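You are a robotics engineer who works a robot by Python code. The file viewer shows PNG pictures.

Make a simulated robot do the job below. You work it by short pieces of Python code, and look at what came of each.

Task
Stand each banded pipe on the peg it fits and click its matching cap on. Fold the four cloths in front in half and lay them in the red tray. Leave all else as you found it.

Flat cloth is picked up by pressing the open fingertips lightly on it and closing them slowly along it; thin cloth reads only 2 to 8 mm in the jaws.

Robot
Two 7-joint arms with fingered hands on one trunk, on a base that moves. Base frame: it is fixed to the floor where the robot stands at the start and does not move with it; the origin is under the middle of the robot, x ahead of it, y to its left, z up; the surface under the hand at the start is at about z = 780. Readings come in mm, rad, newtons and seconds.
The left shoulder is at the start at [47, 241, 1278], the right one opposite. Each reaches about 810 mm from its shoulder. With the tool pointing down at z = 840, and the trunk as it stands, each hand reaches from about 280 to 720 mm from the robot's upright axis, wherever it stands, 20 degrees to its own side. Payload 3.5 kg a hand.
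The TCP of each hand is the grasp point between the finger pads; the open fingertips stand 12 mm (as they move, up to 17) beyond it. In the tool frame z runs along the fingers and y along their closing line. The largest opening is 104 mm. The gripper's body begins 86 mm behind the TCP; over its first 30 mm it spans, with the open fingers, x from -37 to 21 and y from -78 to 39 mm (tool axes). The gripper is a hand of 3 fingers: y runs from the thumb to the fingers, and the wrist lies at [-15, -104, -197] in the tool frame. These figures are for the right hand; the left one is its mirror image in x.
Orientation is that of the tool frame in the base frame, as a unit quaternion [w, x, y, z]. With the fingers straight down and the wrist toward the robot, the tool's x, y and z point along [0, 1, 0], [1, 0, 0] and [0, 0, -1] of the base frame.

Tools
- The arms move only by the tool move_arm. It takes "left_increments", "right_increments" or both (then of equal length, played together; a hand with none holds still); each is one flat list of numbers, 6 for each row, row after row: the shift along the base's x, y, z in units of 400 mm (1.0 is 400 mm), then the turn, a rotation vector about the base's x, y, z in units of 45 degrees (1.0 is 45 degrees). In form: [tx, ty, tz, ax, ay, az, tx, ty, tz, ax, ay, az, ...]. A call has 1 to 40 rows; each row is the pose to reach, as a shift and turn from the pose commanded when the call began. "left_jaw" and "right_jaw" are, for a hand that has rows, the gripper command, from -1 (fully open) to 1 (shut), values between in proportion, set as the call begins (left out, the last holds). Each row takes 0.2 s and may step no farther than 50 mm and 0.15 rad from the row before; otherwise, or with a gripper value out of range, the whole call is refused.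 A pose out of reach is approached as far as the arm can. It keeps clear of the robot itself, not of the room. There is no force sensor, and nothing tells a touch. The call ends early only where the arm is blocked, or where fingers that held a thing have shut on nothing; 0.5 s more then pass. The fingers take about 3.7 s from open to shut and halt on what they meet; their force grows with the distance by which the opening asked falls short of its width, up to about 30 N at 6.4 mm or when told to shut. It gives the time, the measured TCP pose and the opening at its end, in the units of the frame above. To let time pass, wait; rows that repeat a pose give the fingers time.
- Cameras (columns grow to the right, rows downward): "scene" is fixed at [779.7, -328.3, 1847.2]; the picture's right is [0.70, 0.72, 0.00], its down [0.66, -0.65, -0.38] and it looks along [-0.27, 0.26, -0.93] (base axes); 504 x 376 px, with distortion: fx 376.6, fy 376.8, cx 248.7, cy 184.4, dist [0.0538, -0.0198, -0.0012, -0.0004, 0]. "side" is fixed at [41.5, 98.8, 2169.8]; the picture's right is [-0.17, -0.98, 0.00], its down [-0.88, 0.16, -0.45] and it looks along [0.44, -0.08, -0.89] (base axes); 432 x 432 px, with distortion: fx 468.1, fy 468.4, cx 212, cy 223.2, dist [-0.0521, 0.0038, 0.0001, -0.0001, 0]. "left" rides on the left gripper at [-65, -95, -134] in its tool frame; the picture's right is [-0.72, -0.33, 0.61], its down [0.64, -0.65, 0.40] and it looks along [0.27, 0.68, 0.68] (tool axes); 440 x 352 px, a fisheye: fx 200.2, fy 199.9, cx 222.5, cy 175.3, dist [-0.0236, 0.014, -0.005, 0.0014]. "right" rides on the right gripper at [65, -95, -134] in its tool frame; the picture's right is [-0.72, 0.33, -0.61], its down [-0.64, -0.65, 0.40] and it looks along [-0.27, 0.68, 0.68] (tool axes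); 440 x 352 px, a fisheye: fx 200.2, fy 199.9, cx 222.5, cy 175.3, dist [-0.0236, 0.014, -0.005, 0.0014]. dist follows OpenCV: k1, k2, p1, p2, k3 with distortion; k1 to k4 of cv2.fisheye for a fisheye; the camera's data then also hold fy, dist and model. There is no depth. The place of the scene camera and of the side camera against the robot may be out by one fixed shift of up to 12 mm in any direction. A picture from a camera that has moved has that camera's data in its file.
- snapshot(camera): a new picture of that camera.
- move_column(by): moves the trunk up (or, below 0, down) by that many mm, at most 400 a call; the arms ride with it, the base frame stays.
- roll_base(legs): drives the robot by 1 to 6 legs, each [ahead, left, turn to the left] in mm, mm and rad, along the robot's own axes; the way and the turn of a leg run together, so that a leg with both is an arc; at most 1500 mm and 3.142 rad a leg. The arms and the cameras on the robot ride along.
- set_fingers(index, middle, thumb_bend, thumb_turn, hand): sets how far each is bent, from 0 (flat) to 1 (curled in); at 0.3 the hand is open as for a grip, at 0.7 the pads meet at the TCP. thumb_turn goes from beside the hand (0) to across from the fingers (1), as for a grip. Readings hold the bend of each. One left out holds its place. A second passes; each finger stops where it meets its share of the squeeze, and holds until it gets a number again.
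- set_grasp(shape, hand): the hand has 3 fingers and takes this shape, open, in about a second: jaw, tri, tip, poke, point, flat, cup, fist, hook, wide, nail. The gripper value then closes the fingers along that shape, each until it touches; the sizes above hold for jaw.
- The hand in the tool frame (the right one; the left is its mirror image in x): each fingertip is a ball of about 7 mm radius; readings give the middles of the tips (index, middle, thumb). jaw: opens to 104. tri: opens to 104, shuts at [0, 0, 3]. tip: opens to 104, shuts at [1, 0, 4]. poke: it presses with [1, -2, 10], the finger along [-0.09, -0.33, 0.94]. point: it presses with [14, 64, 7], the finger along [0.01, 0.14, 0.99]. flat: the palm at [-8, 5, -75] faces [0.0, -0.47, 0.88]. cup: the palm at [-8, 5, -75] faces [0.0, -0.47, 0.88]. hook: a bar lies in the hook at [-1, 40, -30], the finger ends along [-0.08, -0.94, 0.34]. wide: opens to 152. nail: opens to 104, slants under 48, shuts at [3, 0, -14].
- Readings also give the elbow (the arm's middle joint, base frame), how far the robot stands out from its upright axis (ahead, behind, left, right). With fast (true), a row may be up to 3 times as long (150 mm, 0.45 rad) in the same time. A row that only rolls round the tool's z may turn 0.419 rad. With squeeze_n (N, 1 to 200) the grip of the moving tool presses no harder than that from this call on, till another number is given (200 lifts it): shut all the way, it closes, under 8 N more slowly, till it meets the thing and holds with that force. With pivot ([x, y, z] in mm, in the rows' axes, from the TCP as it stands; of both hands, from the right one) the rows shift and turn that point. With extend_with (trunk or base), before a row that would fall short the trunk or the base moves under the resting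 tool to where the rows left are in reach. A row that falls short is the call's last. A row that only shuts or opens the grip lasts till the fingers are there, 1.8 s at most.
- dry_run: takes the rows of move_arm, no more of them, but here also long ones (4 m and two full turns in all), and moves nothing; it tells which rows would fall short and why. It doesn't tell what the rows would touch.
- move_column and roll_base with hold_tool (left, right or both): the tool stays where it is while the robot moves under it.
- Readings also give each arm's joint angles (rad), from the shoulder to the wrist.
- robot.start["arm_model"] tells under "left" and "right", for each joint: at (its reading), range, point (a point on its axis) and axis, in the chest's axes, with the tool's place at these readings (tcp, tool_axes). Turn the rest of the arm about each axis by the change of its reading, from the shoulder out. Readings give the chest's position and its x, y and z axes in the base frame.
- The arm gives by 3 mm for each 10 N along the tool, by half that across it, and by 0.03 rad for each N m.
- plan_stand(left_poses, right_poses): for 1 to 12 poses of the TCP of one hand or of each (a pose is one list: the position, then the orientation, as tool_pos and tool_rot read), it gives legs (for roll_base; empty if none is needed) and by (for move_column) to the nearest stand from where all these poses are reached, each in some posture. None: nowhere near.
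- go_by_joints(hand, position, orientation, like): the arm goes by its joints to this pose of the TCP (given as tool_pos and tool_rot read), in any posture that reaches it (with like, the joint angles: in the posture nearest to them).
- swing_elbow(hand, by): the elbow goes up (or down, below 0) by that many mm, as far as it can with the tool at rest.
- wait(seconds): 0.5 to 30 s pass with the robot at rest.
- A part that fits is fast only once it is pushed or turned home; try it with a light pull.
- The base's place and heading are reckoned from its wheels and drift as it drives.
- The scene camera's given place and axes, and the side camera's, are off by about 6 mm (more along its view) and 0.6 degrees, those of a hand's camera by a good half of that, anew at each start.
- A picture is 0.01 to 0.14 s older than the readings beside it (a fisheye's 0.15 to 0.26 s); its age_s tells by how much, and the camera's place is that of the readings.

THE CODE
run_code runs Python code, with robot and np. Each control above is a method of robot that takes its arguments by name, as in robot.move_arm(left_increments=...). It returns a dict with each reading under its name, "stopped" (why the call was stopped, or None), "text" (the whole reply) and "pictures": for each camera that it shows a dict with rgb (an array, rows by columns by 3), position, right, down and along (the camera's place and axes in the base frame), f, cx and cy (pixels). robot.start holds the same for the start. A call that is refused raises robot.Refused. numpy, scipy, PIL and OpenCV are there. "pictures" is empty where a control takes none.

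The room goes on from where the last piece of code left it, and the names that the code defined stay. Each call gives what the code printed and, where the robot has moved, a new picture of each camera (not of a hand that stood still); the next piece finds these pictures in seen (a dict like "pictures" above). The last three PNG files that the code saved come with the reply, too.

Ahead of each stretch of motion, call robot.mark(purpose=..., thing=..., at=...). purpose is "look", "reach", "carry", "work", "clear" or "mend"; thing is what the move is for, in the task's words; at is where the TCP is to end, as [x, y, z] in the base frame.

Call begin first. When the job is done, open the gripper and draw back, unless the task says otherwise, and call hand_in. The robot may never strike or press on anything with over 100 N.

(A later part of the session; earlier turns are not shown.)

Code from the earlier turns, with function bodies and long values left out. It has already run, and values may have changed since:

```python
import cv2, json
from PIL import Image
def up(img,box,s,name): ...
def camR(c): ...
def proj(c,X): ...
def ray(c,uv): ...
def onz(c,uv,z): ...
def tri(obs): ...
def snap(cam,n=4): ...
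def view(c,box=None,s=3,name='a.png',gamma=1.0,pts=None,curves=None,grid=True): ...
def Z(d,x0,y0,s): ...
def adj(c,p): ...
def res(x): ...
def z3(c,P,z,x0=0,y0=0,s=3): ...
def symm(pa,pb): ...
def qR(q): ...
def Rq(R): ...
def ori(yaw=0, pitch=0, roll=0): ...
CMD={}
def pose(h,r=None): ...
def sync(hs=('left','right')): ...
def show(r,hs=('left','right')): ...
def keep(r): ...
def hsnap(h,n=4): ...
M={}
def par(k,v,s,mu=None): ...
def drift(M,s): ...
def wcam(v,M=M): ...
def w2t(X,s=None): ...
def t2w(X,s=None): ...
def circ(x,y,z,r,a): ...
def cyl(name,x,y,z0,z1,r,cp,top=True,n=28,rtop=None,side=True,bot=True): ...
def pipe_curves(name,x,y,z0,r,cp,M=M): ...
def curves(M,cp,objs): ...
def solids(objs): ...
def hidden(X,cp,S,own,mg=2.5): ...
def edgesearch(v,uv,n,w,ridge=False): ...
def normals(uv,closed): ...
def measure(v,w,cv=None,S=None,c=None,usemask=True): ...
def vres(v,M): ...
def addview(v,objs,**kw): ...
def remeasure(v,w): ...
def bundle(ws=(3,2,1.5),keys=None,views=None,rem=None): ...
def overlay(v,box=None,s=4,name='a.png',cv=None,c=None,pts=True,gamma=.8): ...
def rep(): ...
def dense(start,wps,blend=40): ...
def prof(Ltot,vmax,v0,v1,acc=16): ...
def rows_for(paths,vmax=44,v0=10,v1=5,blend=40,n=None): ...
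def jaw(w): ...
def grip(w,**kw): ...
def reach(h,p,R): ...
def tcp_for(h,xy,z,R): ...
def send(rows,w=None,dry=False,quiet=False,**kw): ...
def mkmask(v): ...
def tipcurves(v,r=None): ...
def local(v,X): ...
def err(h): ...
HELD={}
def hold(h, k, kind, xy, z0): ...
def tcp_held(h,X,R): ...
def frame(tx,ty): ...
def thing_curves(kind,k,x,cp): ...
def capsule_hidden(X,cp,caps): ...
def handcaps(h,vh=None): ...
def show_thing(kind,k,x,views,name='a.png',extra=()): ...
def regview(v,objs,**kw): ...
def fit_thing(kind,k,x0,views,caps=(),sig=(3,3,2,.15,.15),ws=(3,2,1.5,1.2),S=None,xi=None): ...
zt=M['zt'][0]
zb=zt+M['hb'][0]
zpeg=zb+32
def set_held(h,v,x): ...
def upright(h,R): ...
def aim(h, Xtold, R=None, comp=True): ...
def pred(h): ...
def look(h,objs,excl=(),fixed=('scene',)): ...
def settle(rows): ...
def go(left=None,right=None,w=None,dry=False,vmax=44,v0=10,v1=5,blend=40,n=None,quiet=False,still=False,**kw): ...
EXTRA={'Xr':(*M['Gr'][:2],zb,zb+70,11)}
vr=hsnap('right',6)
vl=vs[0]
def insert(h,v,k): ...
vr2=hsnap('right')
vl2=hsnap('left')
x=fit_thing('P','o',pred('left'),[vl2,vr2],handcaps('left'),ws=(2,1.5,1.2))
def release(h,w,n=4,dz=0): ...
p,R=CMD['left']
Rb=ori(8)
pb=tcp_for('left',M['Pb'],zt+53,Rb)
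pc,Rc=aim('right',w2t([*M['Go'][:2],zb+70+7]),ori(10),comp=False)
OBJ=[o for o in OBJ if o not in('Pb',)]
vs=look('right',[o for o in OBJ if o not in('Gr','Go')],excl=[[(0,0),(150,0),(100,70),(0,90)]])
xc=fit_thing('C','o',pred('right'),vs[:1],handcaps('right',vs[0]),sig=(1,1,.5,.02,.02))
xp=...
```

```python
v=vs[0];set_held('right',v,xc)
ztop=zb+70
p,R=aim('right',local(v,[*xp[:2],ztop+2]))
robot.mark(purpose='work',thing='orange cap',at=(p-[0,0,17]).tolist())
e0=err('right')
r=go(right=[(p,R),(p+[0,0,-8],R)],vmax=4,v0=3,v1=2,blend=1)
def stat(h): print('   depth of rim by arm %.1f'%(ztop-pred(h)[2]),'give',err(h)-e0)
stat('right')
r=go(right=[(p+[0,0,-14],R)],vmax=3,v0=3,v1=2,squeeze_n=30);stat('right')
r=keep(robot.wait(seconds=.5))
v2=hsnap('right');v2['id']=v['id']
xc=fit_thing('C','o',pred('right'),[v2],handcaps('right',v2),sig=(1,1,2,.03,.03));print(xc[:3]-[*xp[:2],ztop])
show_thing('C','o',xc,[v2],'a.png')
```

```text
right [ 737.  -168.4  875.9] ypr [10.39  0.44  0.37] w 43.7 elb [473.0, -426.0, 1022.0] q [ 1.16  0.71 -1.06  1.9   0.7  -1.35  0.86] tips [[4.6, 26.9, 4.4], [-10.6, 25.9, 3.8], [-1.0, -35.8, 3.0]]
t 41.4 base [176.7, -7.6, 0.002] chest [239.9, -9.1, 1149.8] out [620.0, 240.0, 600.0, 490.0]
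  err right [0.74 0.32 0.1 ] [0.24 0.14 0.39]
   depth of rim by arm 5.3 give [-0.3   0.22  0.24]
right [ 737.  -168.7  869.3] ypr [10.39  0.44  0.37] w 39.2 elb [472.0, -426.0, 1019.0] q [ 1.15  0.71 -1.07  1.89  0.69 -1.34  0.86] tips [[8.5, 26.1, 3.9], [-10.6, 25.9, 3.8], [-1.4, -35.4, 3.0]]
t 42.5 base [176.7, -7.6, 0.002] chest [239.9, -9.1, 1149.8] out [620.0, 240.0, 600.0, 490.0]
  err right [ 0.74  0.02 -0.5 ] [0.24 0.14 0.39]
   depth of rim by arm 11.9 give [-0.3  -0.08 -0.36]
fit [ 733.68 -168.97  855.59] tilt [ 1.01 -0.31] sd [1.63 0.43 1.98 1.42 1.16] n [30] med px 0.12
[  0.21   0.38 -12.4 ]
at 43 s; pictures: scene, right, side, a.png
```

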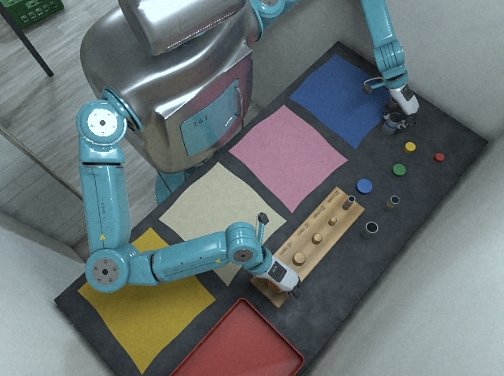

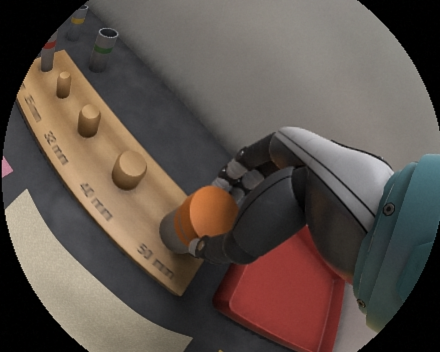

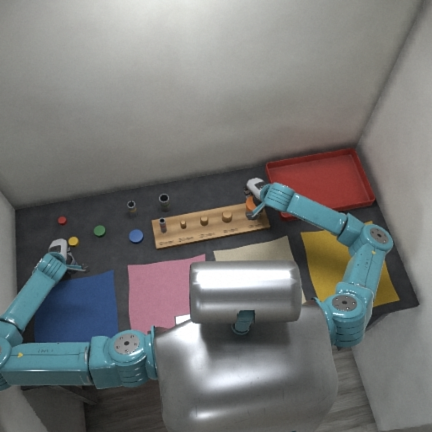

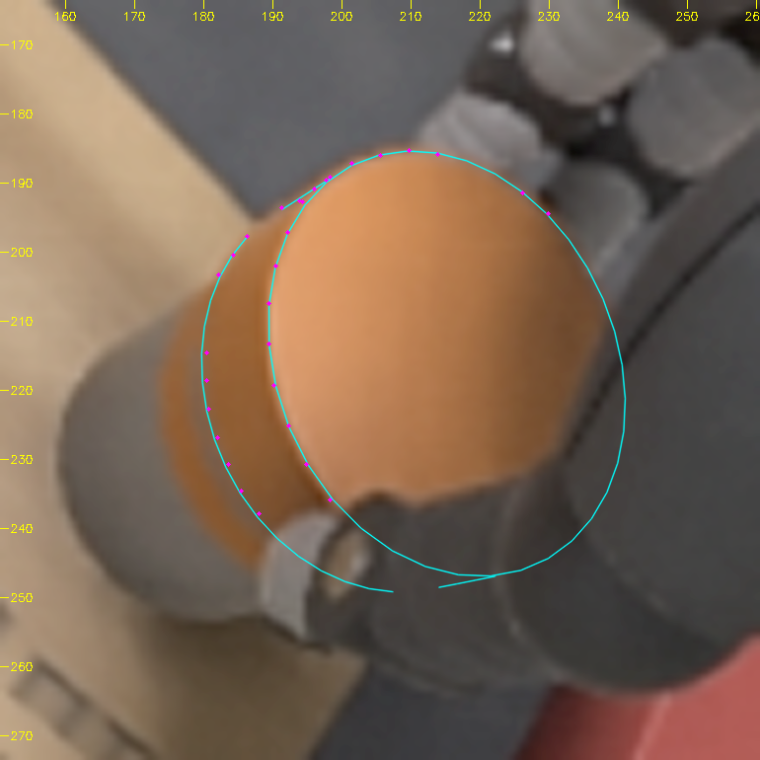

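```python
for d in(18,22):
    r=go(right=[(p+[0,0,-d],R)],vmax=2.5,v0=2,v1=2);stat('right')
    if (err('right')-e0)[2]>5: break
r=keep(robot.wait(seconds=.5));show(r,('right',));stat('right')
v2=hsnap('right');v2['id']=v['id']
xc=fit_thing('C','o',np.r_[xp[:2],max(pred('right')[2],ztop-15),0,0],[v2],handcaps('right',v2),sig=(.5,.5,3,.02,.02));print(xc[:3]-[*xp[:2],ztop])
show_thing('C','o',xc,[v2],'a.png')
```

```text
right [ 737.5 -168.9  868.4] ypr [10.39  0.51  0.28] w 39.2 elb [471.0, -425.0, 1019.0] q [ 1.15  0.7  -1.07  1.88  0.68 -1.33  0.85] tips [[8.5, 26.1, 3.9], [-10.6, 25.9, 3.8], [1.0, -35.4, 2.6]]
t 43.6 base [176.7, -7.6, 0.002] chest [239.4, -9.1, 1150.0] out [620.0, 240.0, 600.0, 490.0]
  err right [ 1.24 -0.18  2.6 ] [0.17 0.05 0.39]
   depth of rim by arm 12.8 give [ 0.2  -0.28  2.74]
right [ 737.7 -168.6  867.9] ypr [10.39  0.6   0.35] w 39.2 elb [471.0, -425.0, 1018.0] q [ 1.14  0.7  -1.07  1.88  0.68 -1.33  0.85] tips [[7.1, 25.9, 3.5], [-10.4, 24.4, 4.0], [1.0, -35.4, 2.6]]
t 44.1 base [176.7, -7.6, 0.002] chest [239.0, -9.1, 1150.0] out [620.0, 240.0, 600.0, 490.0]
  err right [1.44 0.12 6.1 ] [ 0.25 -0.02  0.39]
   depth of rim by arm 13.3 give [0.4  0.02 6.24]
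right [ 737.6 -168.7  867.8] ypr [10.39  0.69  0.43] w 39.4 elb [471.0, -425.0, 1018.0] q [ 1.14  0.71 -1.07  1.89  0.68 -1.33  0.86] tips [[7.1, 25.9, 3.5], [-10.4, 24.4, 4.0], [1.0, -35.4, 2.6]]
t 44.6 base [176.7, -7.6, 0.002] chest [239.2, -9.0, 1149.9] out [620.0, 240.0, 600.0, 490.0]
   depth of rim by arm 13.4 give [ 0.3  -0.08  6.14]
fit [ 733.55 -168.51  854.54] tilt [-0.22 -0.29] sd [0.99 0.4  1.29 1.35 1.02] n [29] med px 0.16
[  0.08   0.84 -13.46]
at 45 s; pictures: scene, side, a.png
```

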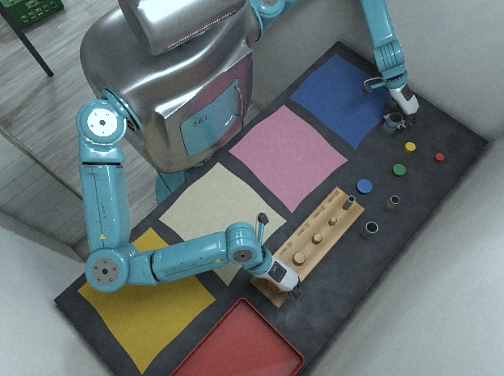

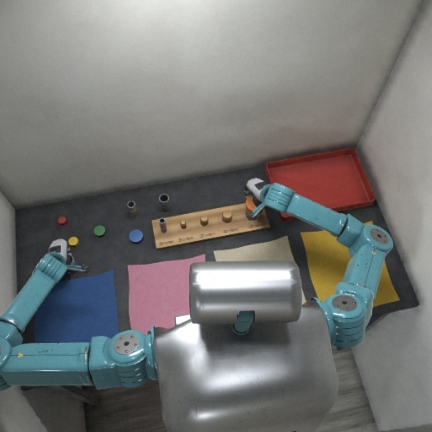

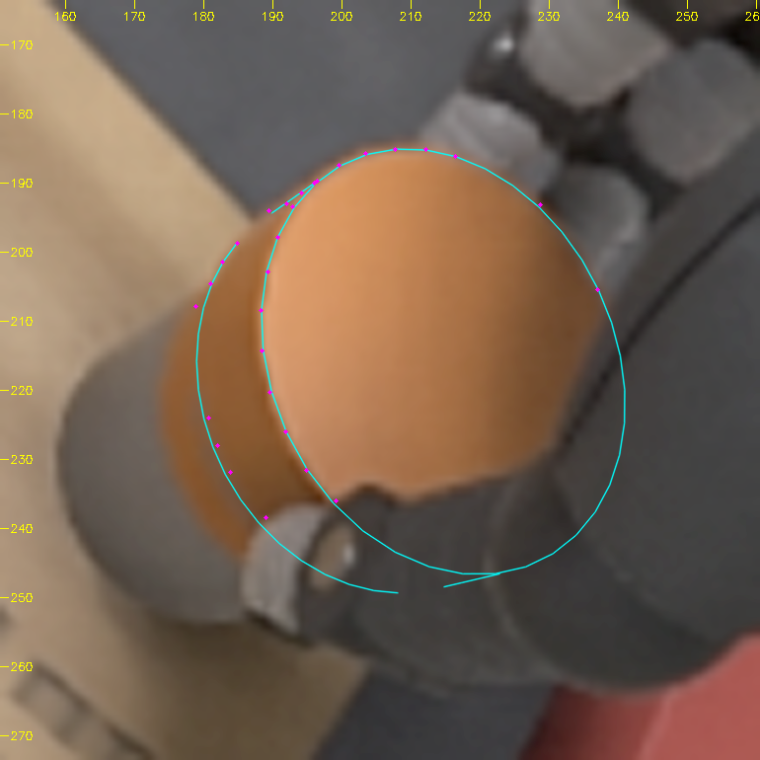

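```python
def pulltest(h,k,v,xp,up=6):
    p,R=CMD[h];z=pose(h)[0][2]
    r=go(**{h:[(np.r_[p[:2],z+up-e0[2]],R)]},vmax=5,v0=4,v1=3);r=keep(robot.wait(seconds=.5));stat(h)
    v2=hsnap(h);v2['id']=v['id']
    xc=fit_thing('C',k,np.r_[xp[:2],pred(h)[2],0,0],[v2],handcaps(h,v2),sig=(.5,.5,3,.02,.02))
    out=[]
    for z0 in(zb,zb+up):
        out.append(fit_thing('P',k,np.r_[xp[:2],z0,0,0],[v2],handcaps(h,v2),sig=(.4,.4,3,.01,.01),S={'cap':(*xc[:2],xc[2],xc[2]+17,M['C'+k][2])},ws=(2,1.5)))
    ims=[];c=wcam(v2);u=proj(c,[*xp[:2],zb+45])[0].astype(int)
    for z0 in(zb,zb+up):
        cs=[proj(c,X) for n,X in thing_curves('P',k,np.r_[xp[:2],z0,0,0],c['position']).items() if 'b' in n.split('.')[1]]
        ims.append(view(v2,(u[0]-50,u[1]-45,u[0]+50,u[1]+45),7,None,.7,curves=cs))
    Image.fromarray(np.hstack(ims)).save('a.png');return xc,out
xc,out=pulltest('right','o',v,xp)
```

```text
right [ 736.6 -168.1  873.5] ypr [10.55  0.35  0.29] w 39.2 elb [474.0, -427.0, 1024.0] q [ 1.17  0.71 -1.09  1.9   0.7  -1.34  0.87] tips [[7.1, 25.9, 3.5], [-10.4, 24.4, 4.0], [2.1, -36.1, 2.6]]
t 45.5 base [176.7, -7.6, 0.002] chest [240.0, -9.1, 1149.5] out [620.0, 240.0, 600.0, 490.0]
  err right [ 0.34  0.62 -0.44] [0.15 0.21 0.55]
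   depth of rim by arm 7.6 give [-0.6   0.42 -0.2 ]
fit [ 733.26 -167.43  858.71] tilt [ 1.33 -0.35] sd [1.17 0.4  1.77 1.6  1.19] n [31] med px 0.12
fit [ 733.64 -169.38  797.38] tilt [-1.05 -0.43] sd [0.79 0.42 2.22 0.91 0.83] n [32] med px 0.08
fit [ 733.42 -169.39  795.43] tilt [0.34 6.15] sd [0.74 0.47 2.62 1.19 1.53] n [24] med px 0.13
at 46 s; pictures: scene, right, side, a.png
```

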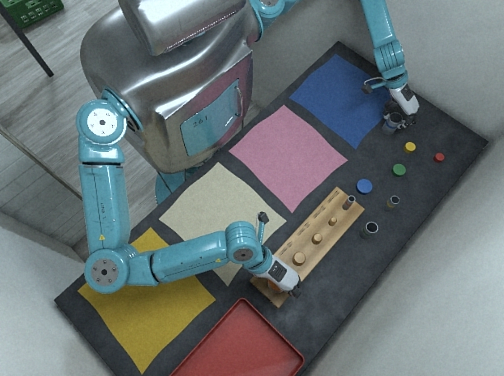

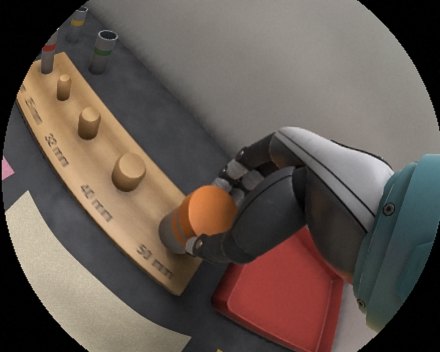

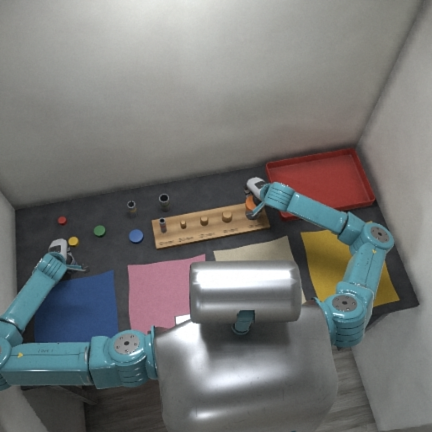

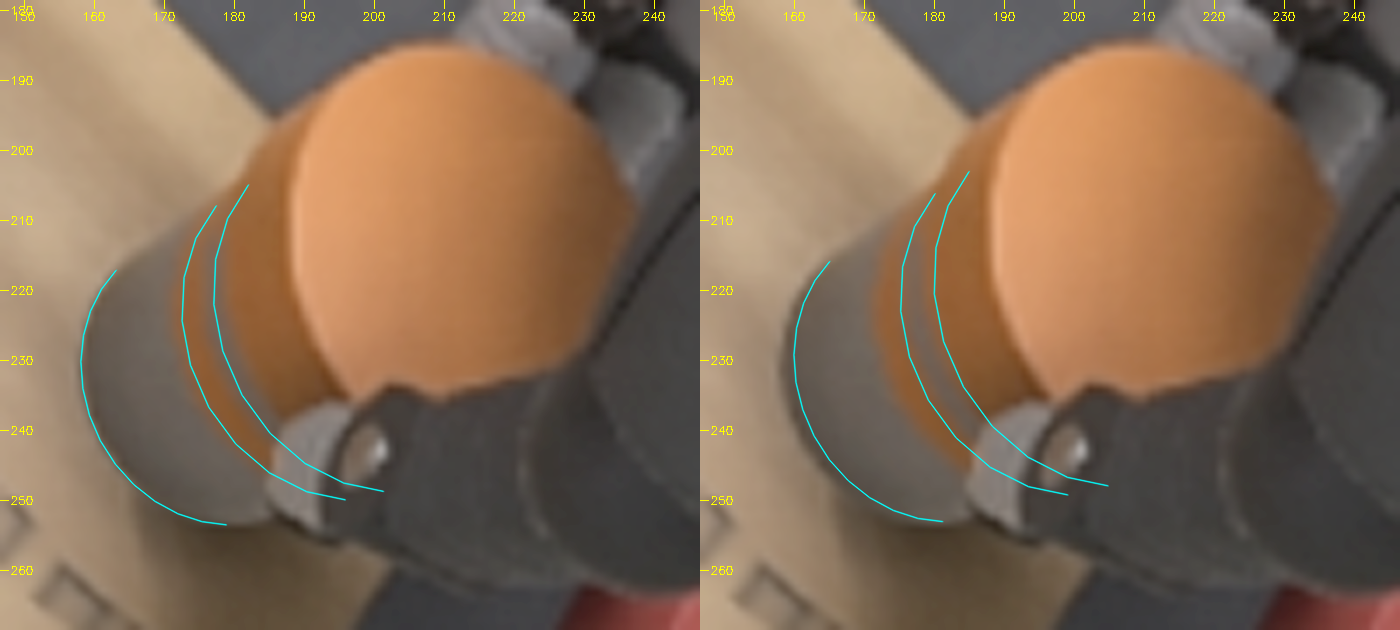

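```python
p,R=CMD['right']
robot.mark(purpose='work',thing='orange cap',at=(p+[0,0,13]).tolist())
r=go(right=[(p+[0,-.8,13],R)],vmax=7,v0=4,v1=3);r=keep(robot.wait(seconds=.5))
vs=look('right',[o for o in OBJ if o not in('Gr','Go')],excl=[[(0,0),(150,0),(100,70),(0,90)]],fixed=('side',));v=vs[0]
xc=fit_thing('C','o',pred('right'),vs[:1],handcaps('right',v),sig=(1.5,1.5,.7,.02,.02))
xp=fit_thing('P','o',np.r_[M['Go'][:2],zb,0,0],vs[:1],handcaps('right',v),sig=(1,1,.05,.002,.002),S={'cap':(*xc[:2],xc[2],xc[2]+17,27.5)})
show_thing('P','o',xp,vs,extra=['board']);show_thing('C','o',xc,vs,'c.png');print(pred('right'),xp[:2]-M['Go'][:2],xc[:3]-xp[:3]-[0,0,70])
```

```text
right [ 736.8 -169.8  887.3] ypr [10.39  0.35  0.29] w 39.1 elb [476.0, -428.0, 1030.0] q [ 1.2   0.72 -1.07  1.91  0.73 -1.36  0.86] tips [[8.4, 26.0, 4.1], [-11.3, 25.8, 5.2], [1.1, -36.0, 3.4]]
t 47.1 base [176.7, -7.6, 0.002] chest [240.0, -9.1, 1149.6] out [620.0, 240.0, 600.0, 490.0]
  err right [ 0.54 -0.28  0.36] [0.15 0.21 0.39]
median res px [0.08]
view corr [ 0.02  0.03  0.01 -0.42  0.13 -0.02]
fit [ 732.   -168.93  874.26] tilt [1.64 0.45] sd [1.12 0.4  1.29 1.33 0.96] n [35] med px 0.11
fit [ 732.91 -168.97  797.99] tilt [0.01 0.02] sd [0.27 0.24 0.1  0.22 0.22] n [46] med px 0.1
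[ 733.25 -170.62  874.13    0.01    0.  ] [-0.65  0.16] [-0.92  0.03  6.27]
at 48 s; pictures: scene, right, side, a.png, c.png
```

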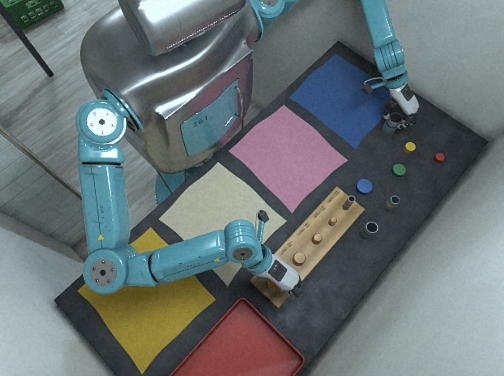

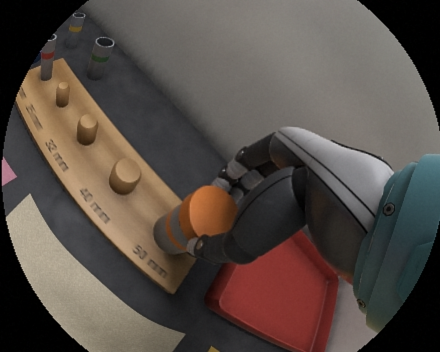

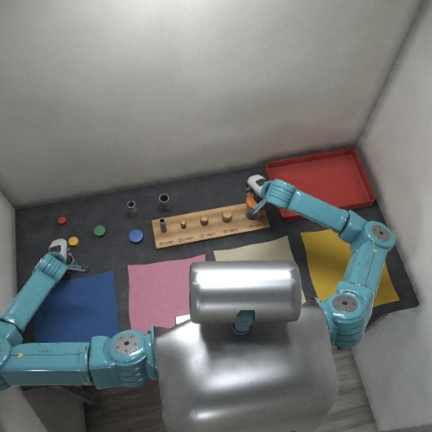

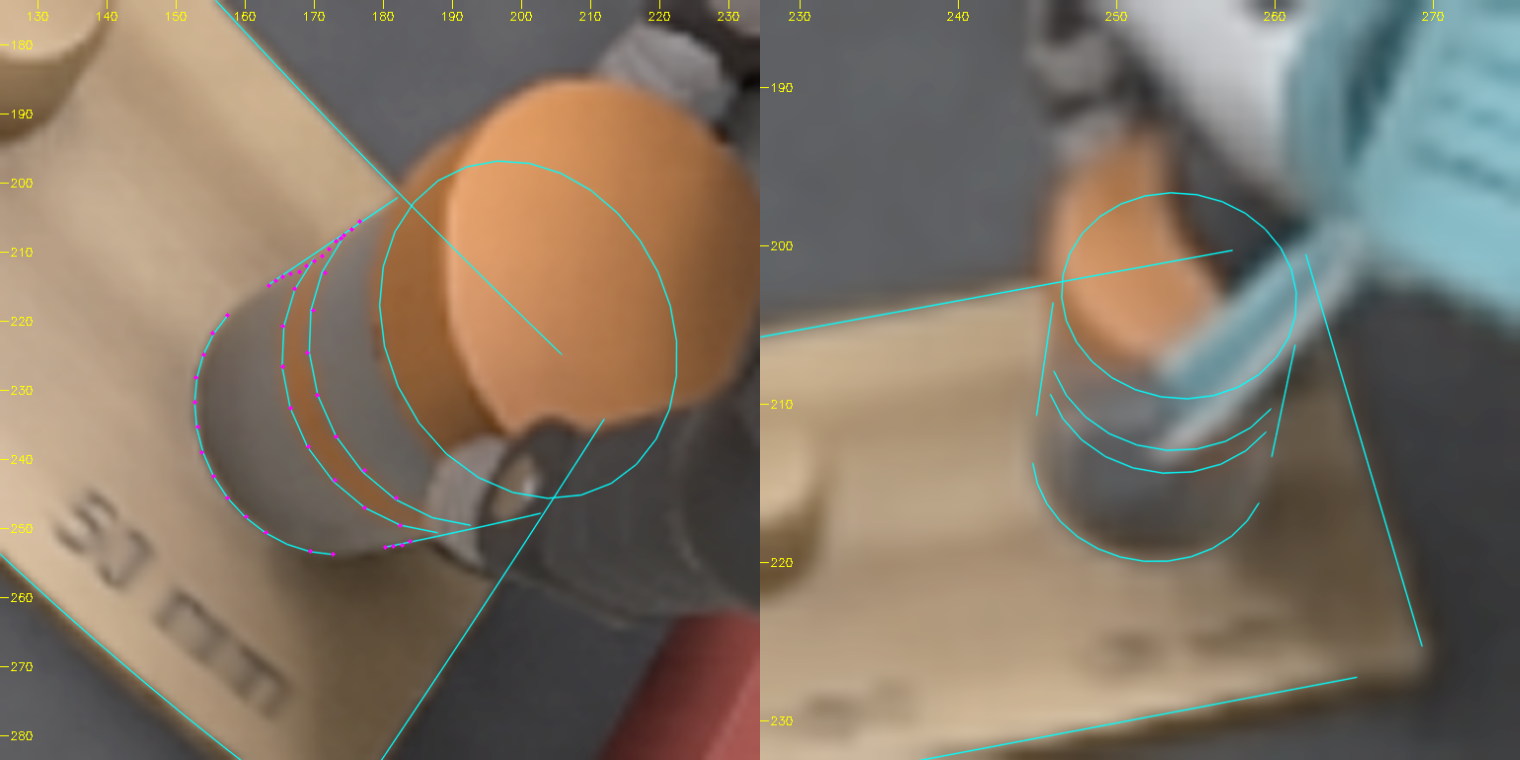

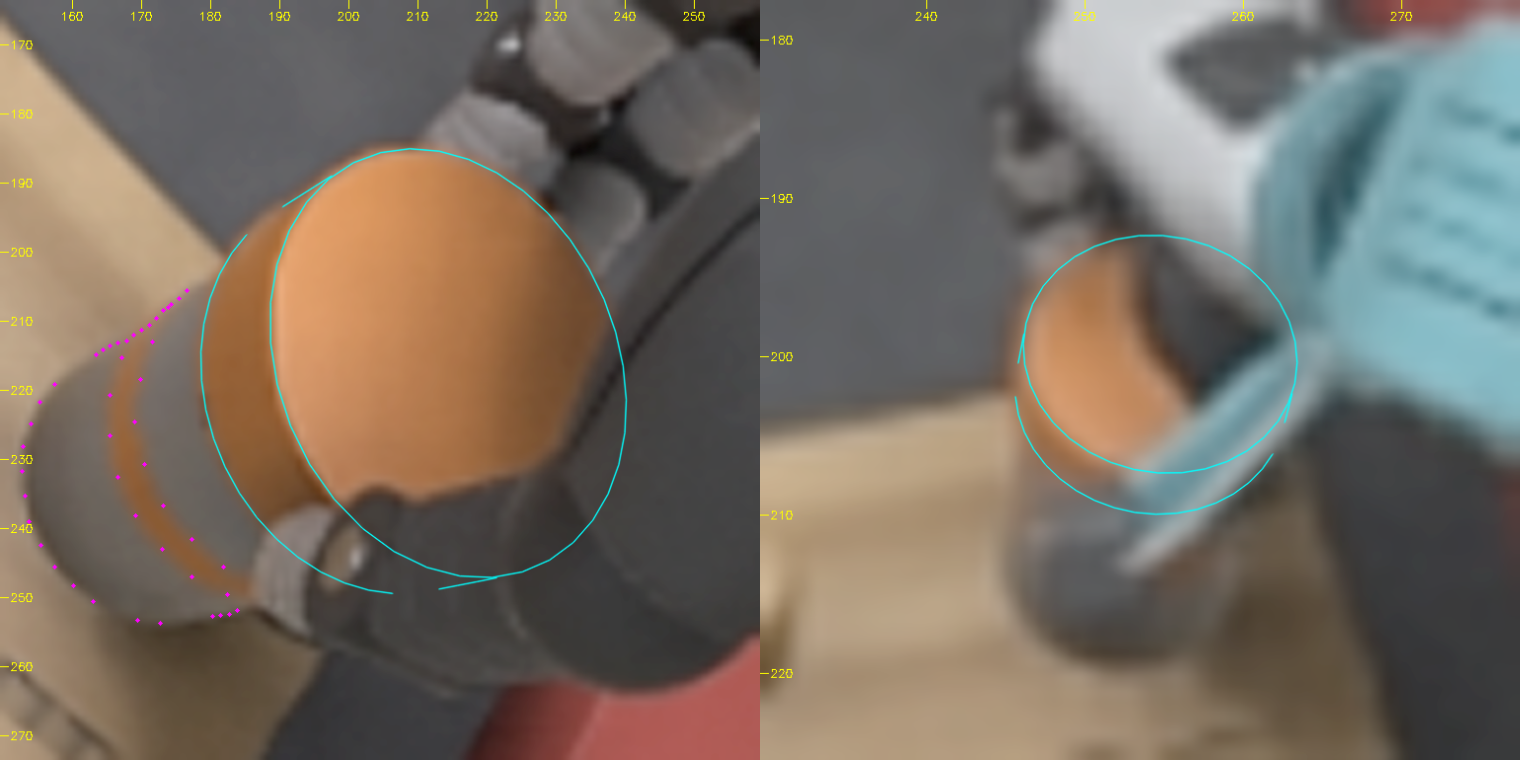

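```python
xc2=xc.copy();xc2[3:]*=.6;xc2[0]+=.4
set_held('right',v,xc2)
p,R=aim('right',local(v,[*(xp[:2]+M['Go'][:2])/2,ztop+2]));e0=err('right')
robot.mark(purpose='work',thing='orange cap',at=(p-[0,0,17]).tolist())
r=go(right=[(p,R),(p+[0,0,-20],R)],vmax=4,v0=3,v1=2,blend=1);stat('right')
d0=ztop-pred('right')[2]
for d in(24,27):
    r=go(right=[(p+[0,0,-d],R)],vmax=2.5,v0=2,v1=2);stat('right')
r=keep(robot.wait(seconds=.5));stat('right')
v2=hsnap('right');v2['id']=v['id']
xc=fit_thing('C','o',np.r_[xp[:2],ztop-14,0,0],[v2],handcaps('right',v2),sig=(.5,.5,3,.02,.02));print(xc[:3]-[*xp[:2],ztop])
show_thing('C','o',xc,[v2],'a.png')
```

```text
right [ 738.3 -169.   867.8] ypr [10.56  0.73 -0.88] w 39.2 elb [474.0, -424.0, 1021.0] q [ 1.16  0.7  -1.09  1.88  0.67 -1.34  0.86] tips [[4.7, 26.7, 3.8], [-11.7, 24.7, 4.6], [2.5, -36.0, 3.0]]
t 49.3 base [176.7, -7.6, 0.002] chest [239.0, -9.0, 1149.8] out [620.0, 240.0, 600.0, 490.0]
  err right [1.24 0.41 5.13] [ 0.05 -0.14  0.55]
   depth of rim by arm 12.9 give [0.81 0.5  4.76]
right [ 737.9 -168.9  866.8] ypr [10.56  0.73 -0.88] w 39.2 elb [473.0, -424.0, 1020.0] q [ 1.16  0.7  -1.09  1.88  0.66 -1.33  0.86] tips [[4.7, 26.7, 3.8], [-11.7, 24.7, 4.6], [2.5, -36.0, 3.0]]
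t 49.9 base [176.7, -7.6, 0.002] chest [238.6, -8.8, 1149.8] out [620.0, 240.0, 600.0, 490.0]
  err right [0.84 0.51 8.13] [ 0.05 -0.14  0.55]
   depth of rim by arm 13.9 give [0.41 0.6  7.76]
right [ 738.5 -168.8  866.4] ypr [10.4  0.9 -0.9] w 39.2 elb [473.0, -424.0, 1020.0] q [ 1.16  0.7  -1.09  1.88  0.66 -1.33  0.86] tips [[6.2, 25.0, 4.3], [-11.7, 24.7, 4.6], [2.5, -36.0, 3.0]]
t 50.5 base [176.7, -7.6, 0.002] chest [238.3, -8.9, 1149.8] out [620.0, 240.0, 600.0, 490.0]
  err right [ 1.44  0.61 10.73] [ 0.07 -0.31  0.39]
   depth of rim by arm 14.3 give [ 1.01  0.7  10.36]
   depth of rim by arm 14.4 give [ 0.91  0.8  10.26]
fit [ 733.01 -169.11  854.96] tilt [0.01 0.24] sd [1.   0.36 1.16 1.19 0.83] n [27] med px 0.1
[  0.09  -0.15 -13.04]
at 51 s; pictures: scene, right, side, a.png
```

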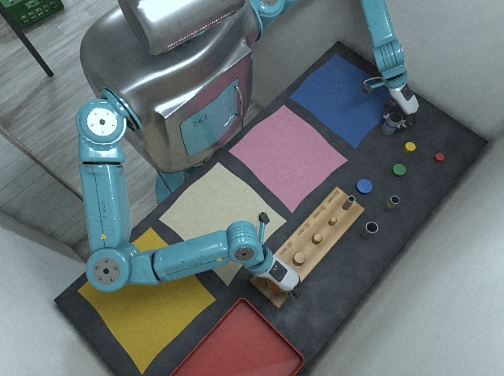

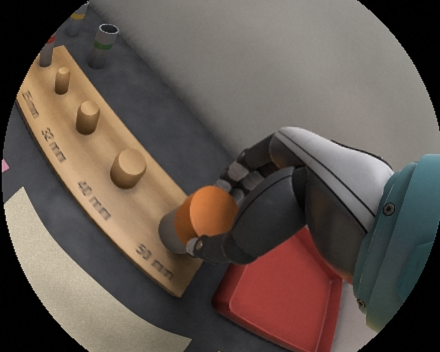

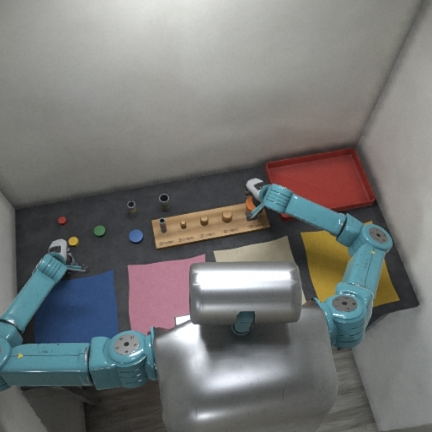

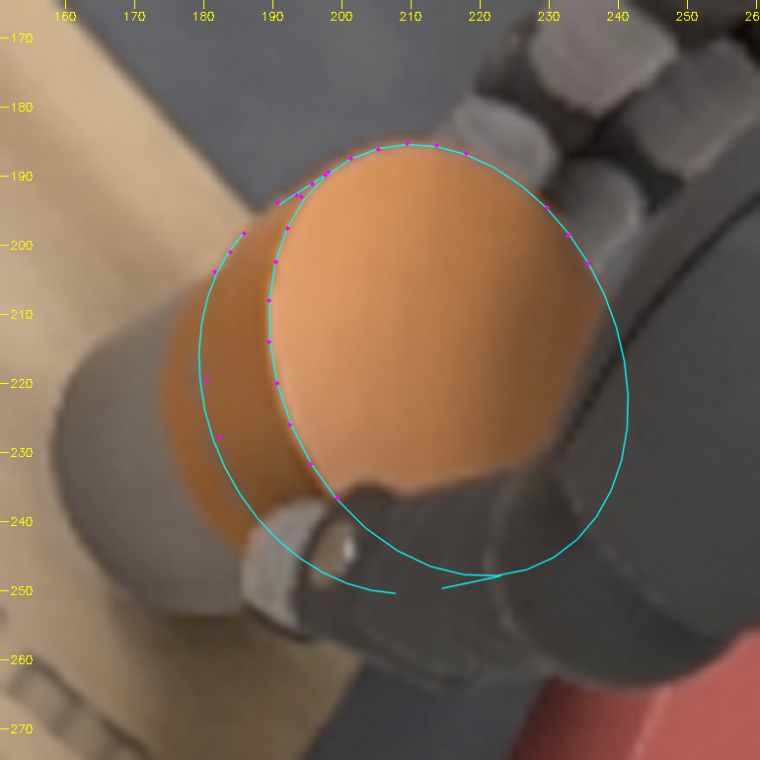

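```python
xc,out=pulltest('right','o',v,xp,up=7)
```

```text
right [ 737.3 -169.1  873. ] ypr [10.47  0.48 -0.94] w 39.2 elb [475.0, -425.0, 1022.0] q [ 1.17  0.7  -1.09  1.9   0.68 -1.36  0.86] tips [[5.8, 26.3, 4.0], [-11.7, 24.7, 4.6], [1.0, -36.1, 3.1]]
t 52.2 base [176.7, -7.6, 0.002] chest [240.0, -9.1, 1149.5] out [620.0, 240.0, 600.0, 490.0]
  err right [0.24 0.31 0.06] [-0.05  0.09  0.46]
   depth of rim by arm 7.8 give [-0.09  0.2  -0.4 ]
fit [ 732.84 -169.62  859.76] tilt [ 0.21 -0.23] sd [1.   0.52 1.3  1.61 0.99] n [25] med px 0.18
fit [ 733.03 -170.4   793.17] tilt [-0.08  0.05] sd [0.75 0.64 2.59 0.87 1.  ] n [29] med px 0.13
fit [ 733.03 -170.35  804.09] tilt [-0.19 -0.36] sd [0.8  0.5  2.19 0.83 1.07] n [26] med px 0.09
at 53 s; pictures: scene, right, side, a.png
```

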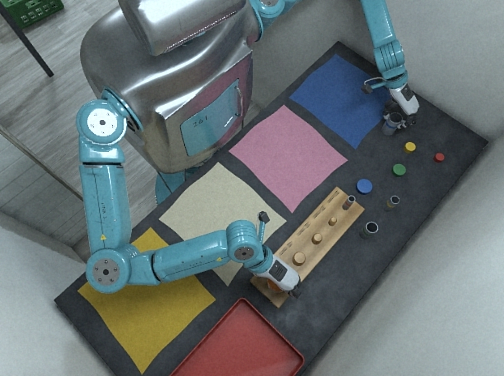

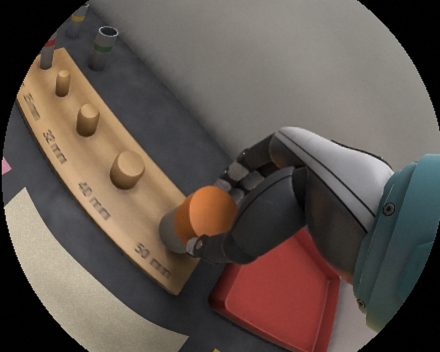

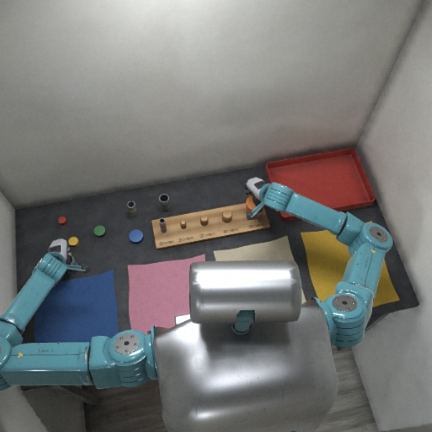

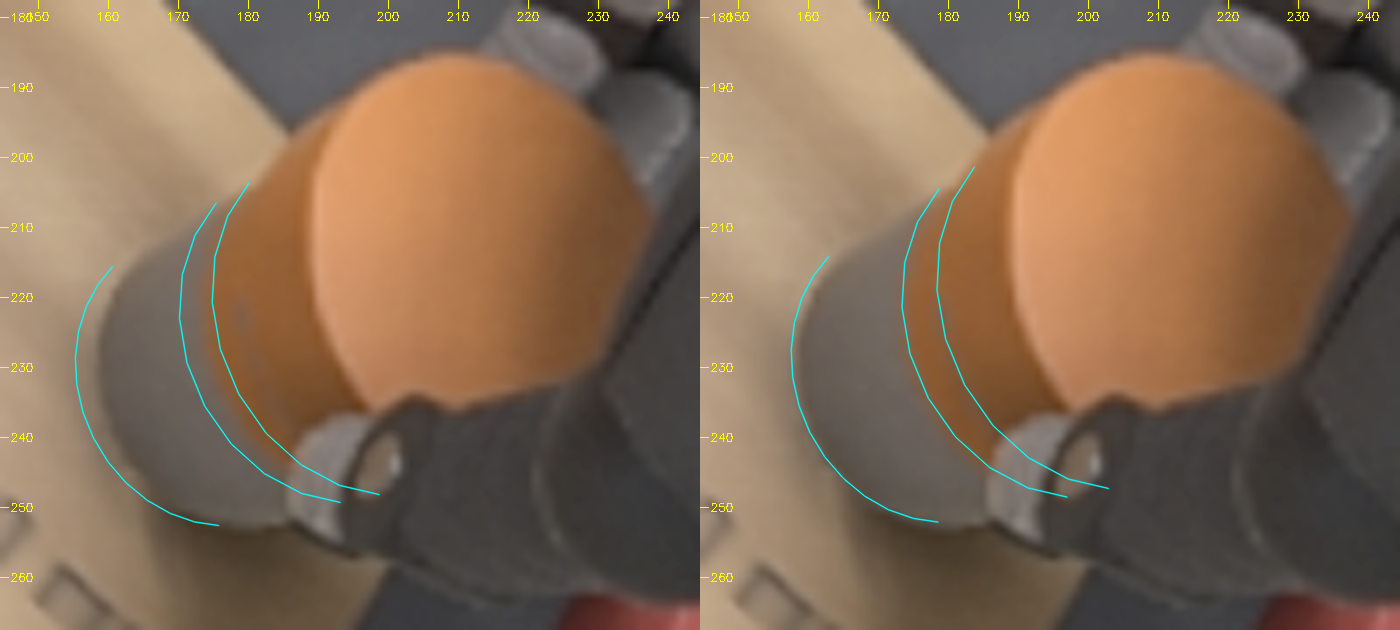

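```python
p,R=CMD['right']
robot.mark(purpose='clear',thing='orange cap',at=[720,-300,930])
r=go(right=[(p+[0,0,-6.3],R)],vmax=4,v0=3,v1=2,quiet=True);print(err('right'))
release('right',64,4)
p,R=CMD['right'];pL,RL0=CMD['left']
RL=ori(-22);HELD['left']['b']=np.array([1.6,0,55.5]);HELD['left']['a']=np.array([0,0,-1.])
tgL=w2t([*M['Gb'][:2],zpeg+9])-RL.apply(HELD['left']['b'])
robot.mark(purpose='carry',thing='blue-banded pipe',at=(tgL-[0,0,41]).tolist())
r=go(right=[(p+[0,0,50],R),((730,-290,935),ori(28))],left=[(pL+[0,-10,110],RL0),(tgL+[-8,30,52],RL),(tgL,RL)],v0=6,v1=3)
r=keep(robot.wait(seconds=.5))
EXTRA['Xo']=(*M['Go'][:2],zb,zb+74,28)
PEGS=['Gy','Gg','Gb']
def base_objs(): return ['board']+['K'+k for k in 'bpcy']+PEGS+[o for o in OBJ if o[0] in 'PC']
def arm_excl(v,h):
    # outline of the other hand (and what it holds) in this view
    c=wcam(v);p,R=pose(h);s=1 if h=='right' else -1
    B=np.array([[x*s,y,z] for x in(-35,30) for y,z in((-50,12),(50,12),(70,-40),(50,-110),(-85,-110),(-75,-40))]);X=t2w(p+R.apply(B));ex=[]
    if h in HELD: X=np.vstack([X]+list(thing_curves(HELD[h]['kind'],HELD[h]['k'],pred(h),c['position']).values()))
    for Y in(X,t2w(p+R.apply([[x,y,z] for x in(-60,90*s) for y in(-150,-40) for z in(-110,-240)]))):
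        ex.append(cv2.convexHull(np.clip(proj(c,Y),-500,900).astype(np.float32))[:,0])
    return ex
def look2(h,both=True):
    o='right' if h=='left' else 'left';out=[]
    for a,b in((h,o),(o,h))[:1+both]:
        v=hsnap(a,1);out+=look(a,base_objs(),excl=arm_excl(v,b),fixed=())
    return out
vs=look2('left')
x=fit_thing('P','b',pred('left'),vs,handcaps('left',vs[0]),S=EXTRA)
show_thing('P','b',x,vs,extra=['Gb','Gg','board']);print(x[:3]-[*M['Gb'][:2],zpeg])
```

```text
[0.74 0.01 0.86]
open 64.6
left [731.5 -83.7 894. ] ypr [-22.18   0.38   0.16] w 31.7 elb [556.0, 237.0, 1089.0] q [ 1.55  0.11 -1.51  1.49  0.81 -1.25  1.07] tips [[-6.0, 23.0, 3.2], [10.6, 20.5, 2.1], [-0.4, -24.8, 2.6]]
right [ 730.3 -289.7  935.1] ypr [28.15  0.22 -0.14] w 64.6 elb [414.0, -500.0, 1075.0] q [ 1.21  1.06 -0.92  1.84  1.24 -1.16  0.2 ] tips [[5.9, 38.9, 4.0], [-12.0, 39.0, 4.6], [0.3, -42.0, 3.1]]
t 59.3 base [176.7, -7.6, 0.002] chest [239.8, -9.1, 1150.0] out [620.0, 240.0, 310.0, 570.0]
  err left [ 0.33 -0.4  -0.5 ] [ 0.   -0.41 -0.17]
  err right [0.3 0.3 0.1] [-0.02 -0.26  0.15]
median res px [0.08]
view corr [ 0.05  0.02  0.01 -0.05  0.61  0.35]
median res px [0.08]
view corr [ 0.01  0.03  0.01 -0.21  0.13  0.01]
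fit [729.96 -80.44 837.61] tilt [ 1.95 -0.42] sd [0.43 0.43 0.42 0.42 0.39] n [47, 78] med px 0.11
[-0.38  0.63  7.62]
at 60 s; pictures: scene, right, left, side, a.png
```

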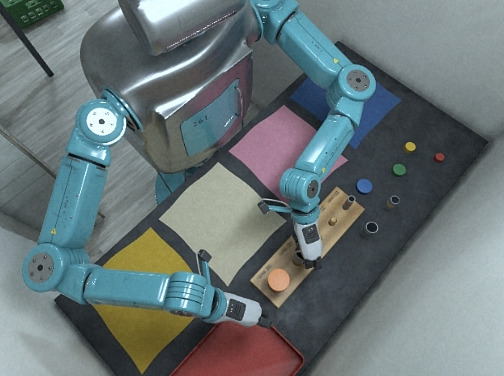

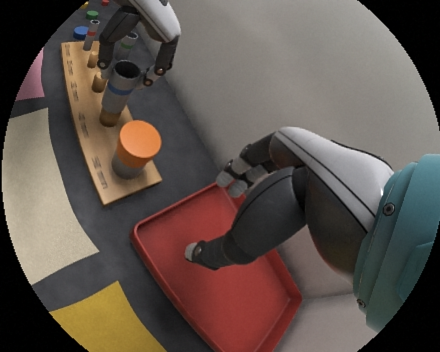

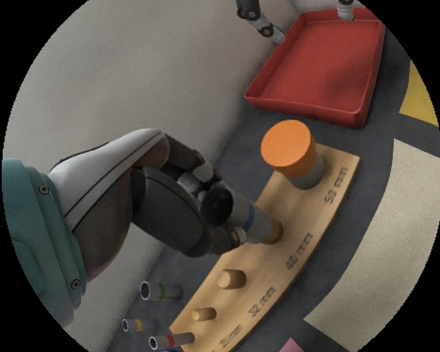

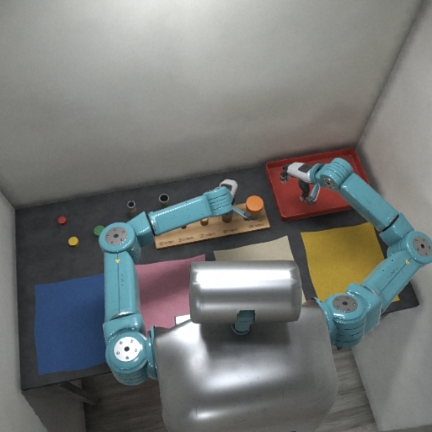

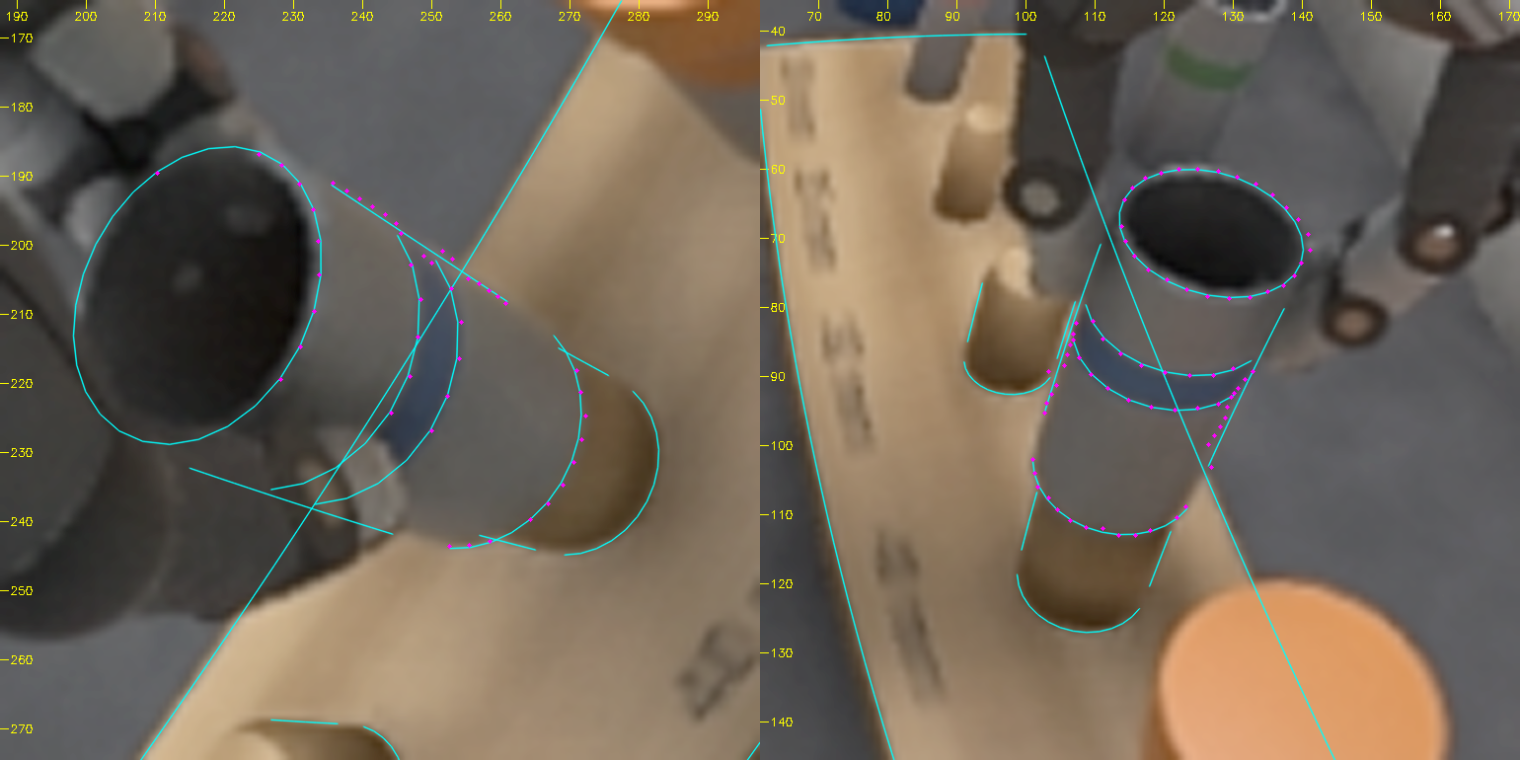

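```python
set_held('left',vs[0],x)
r=insert('left',vs[0],'b')
vl2=hsnap('left');vr2=hsnap('right');vr2['id']=vs[1]['id']
x=fit_thing('P','b',pred('left'),[vr2],handcaps('left'),S=EXTRA,sig=(1,1,5,.02,.02));print(x[:3]-[*M['Gb'][:2],zb])
show_thing('P','b',x,[vl2,vr2],extra=['board'])
```

```text
left [732.4 -82.7 855.1] ypr [-22.1    0.53  -1.88] w 31.0 elb [551.0, 241.0, 1069.0] q [ 1.48  0.12 -1.55  1.46  0.76 -1.16  1.09] tips [[-6.5, 23.3, 4.7], [10.5, 20.5, 4.5], [-0.4, -24.8, 2.6]]
t 61.6 base [176.7, -7.6, 0.002] chest [239.8, -9.1, 1150.1] out [620.0, 240.0, 310.0, 570.0]
  err left [ 0.42 -0.64 -0.  ] [-0.02 -0.22 -0.12]
fit [729.08 -82.69 803.98] tilt [0.74 0.24] sd [1.23 1.66 2.54 0.73 0.7 ] n [81] med px 0.19
[-1.26 -1.61  5.98]
at 62 s; pictures: scene, left, side, a.png
```

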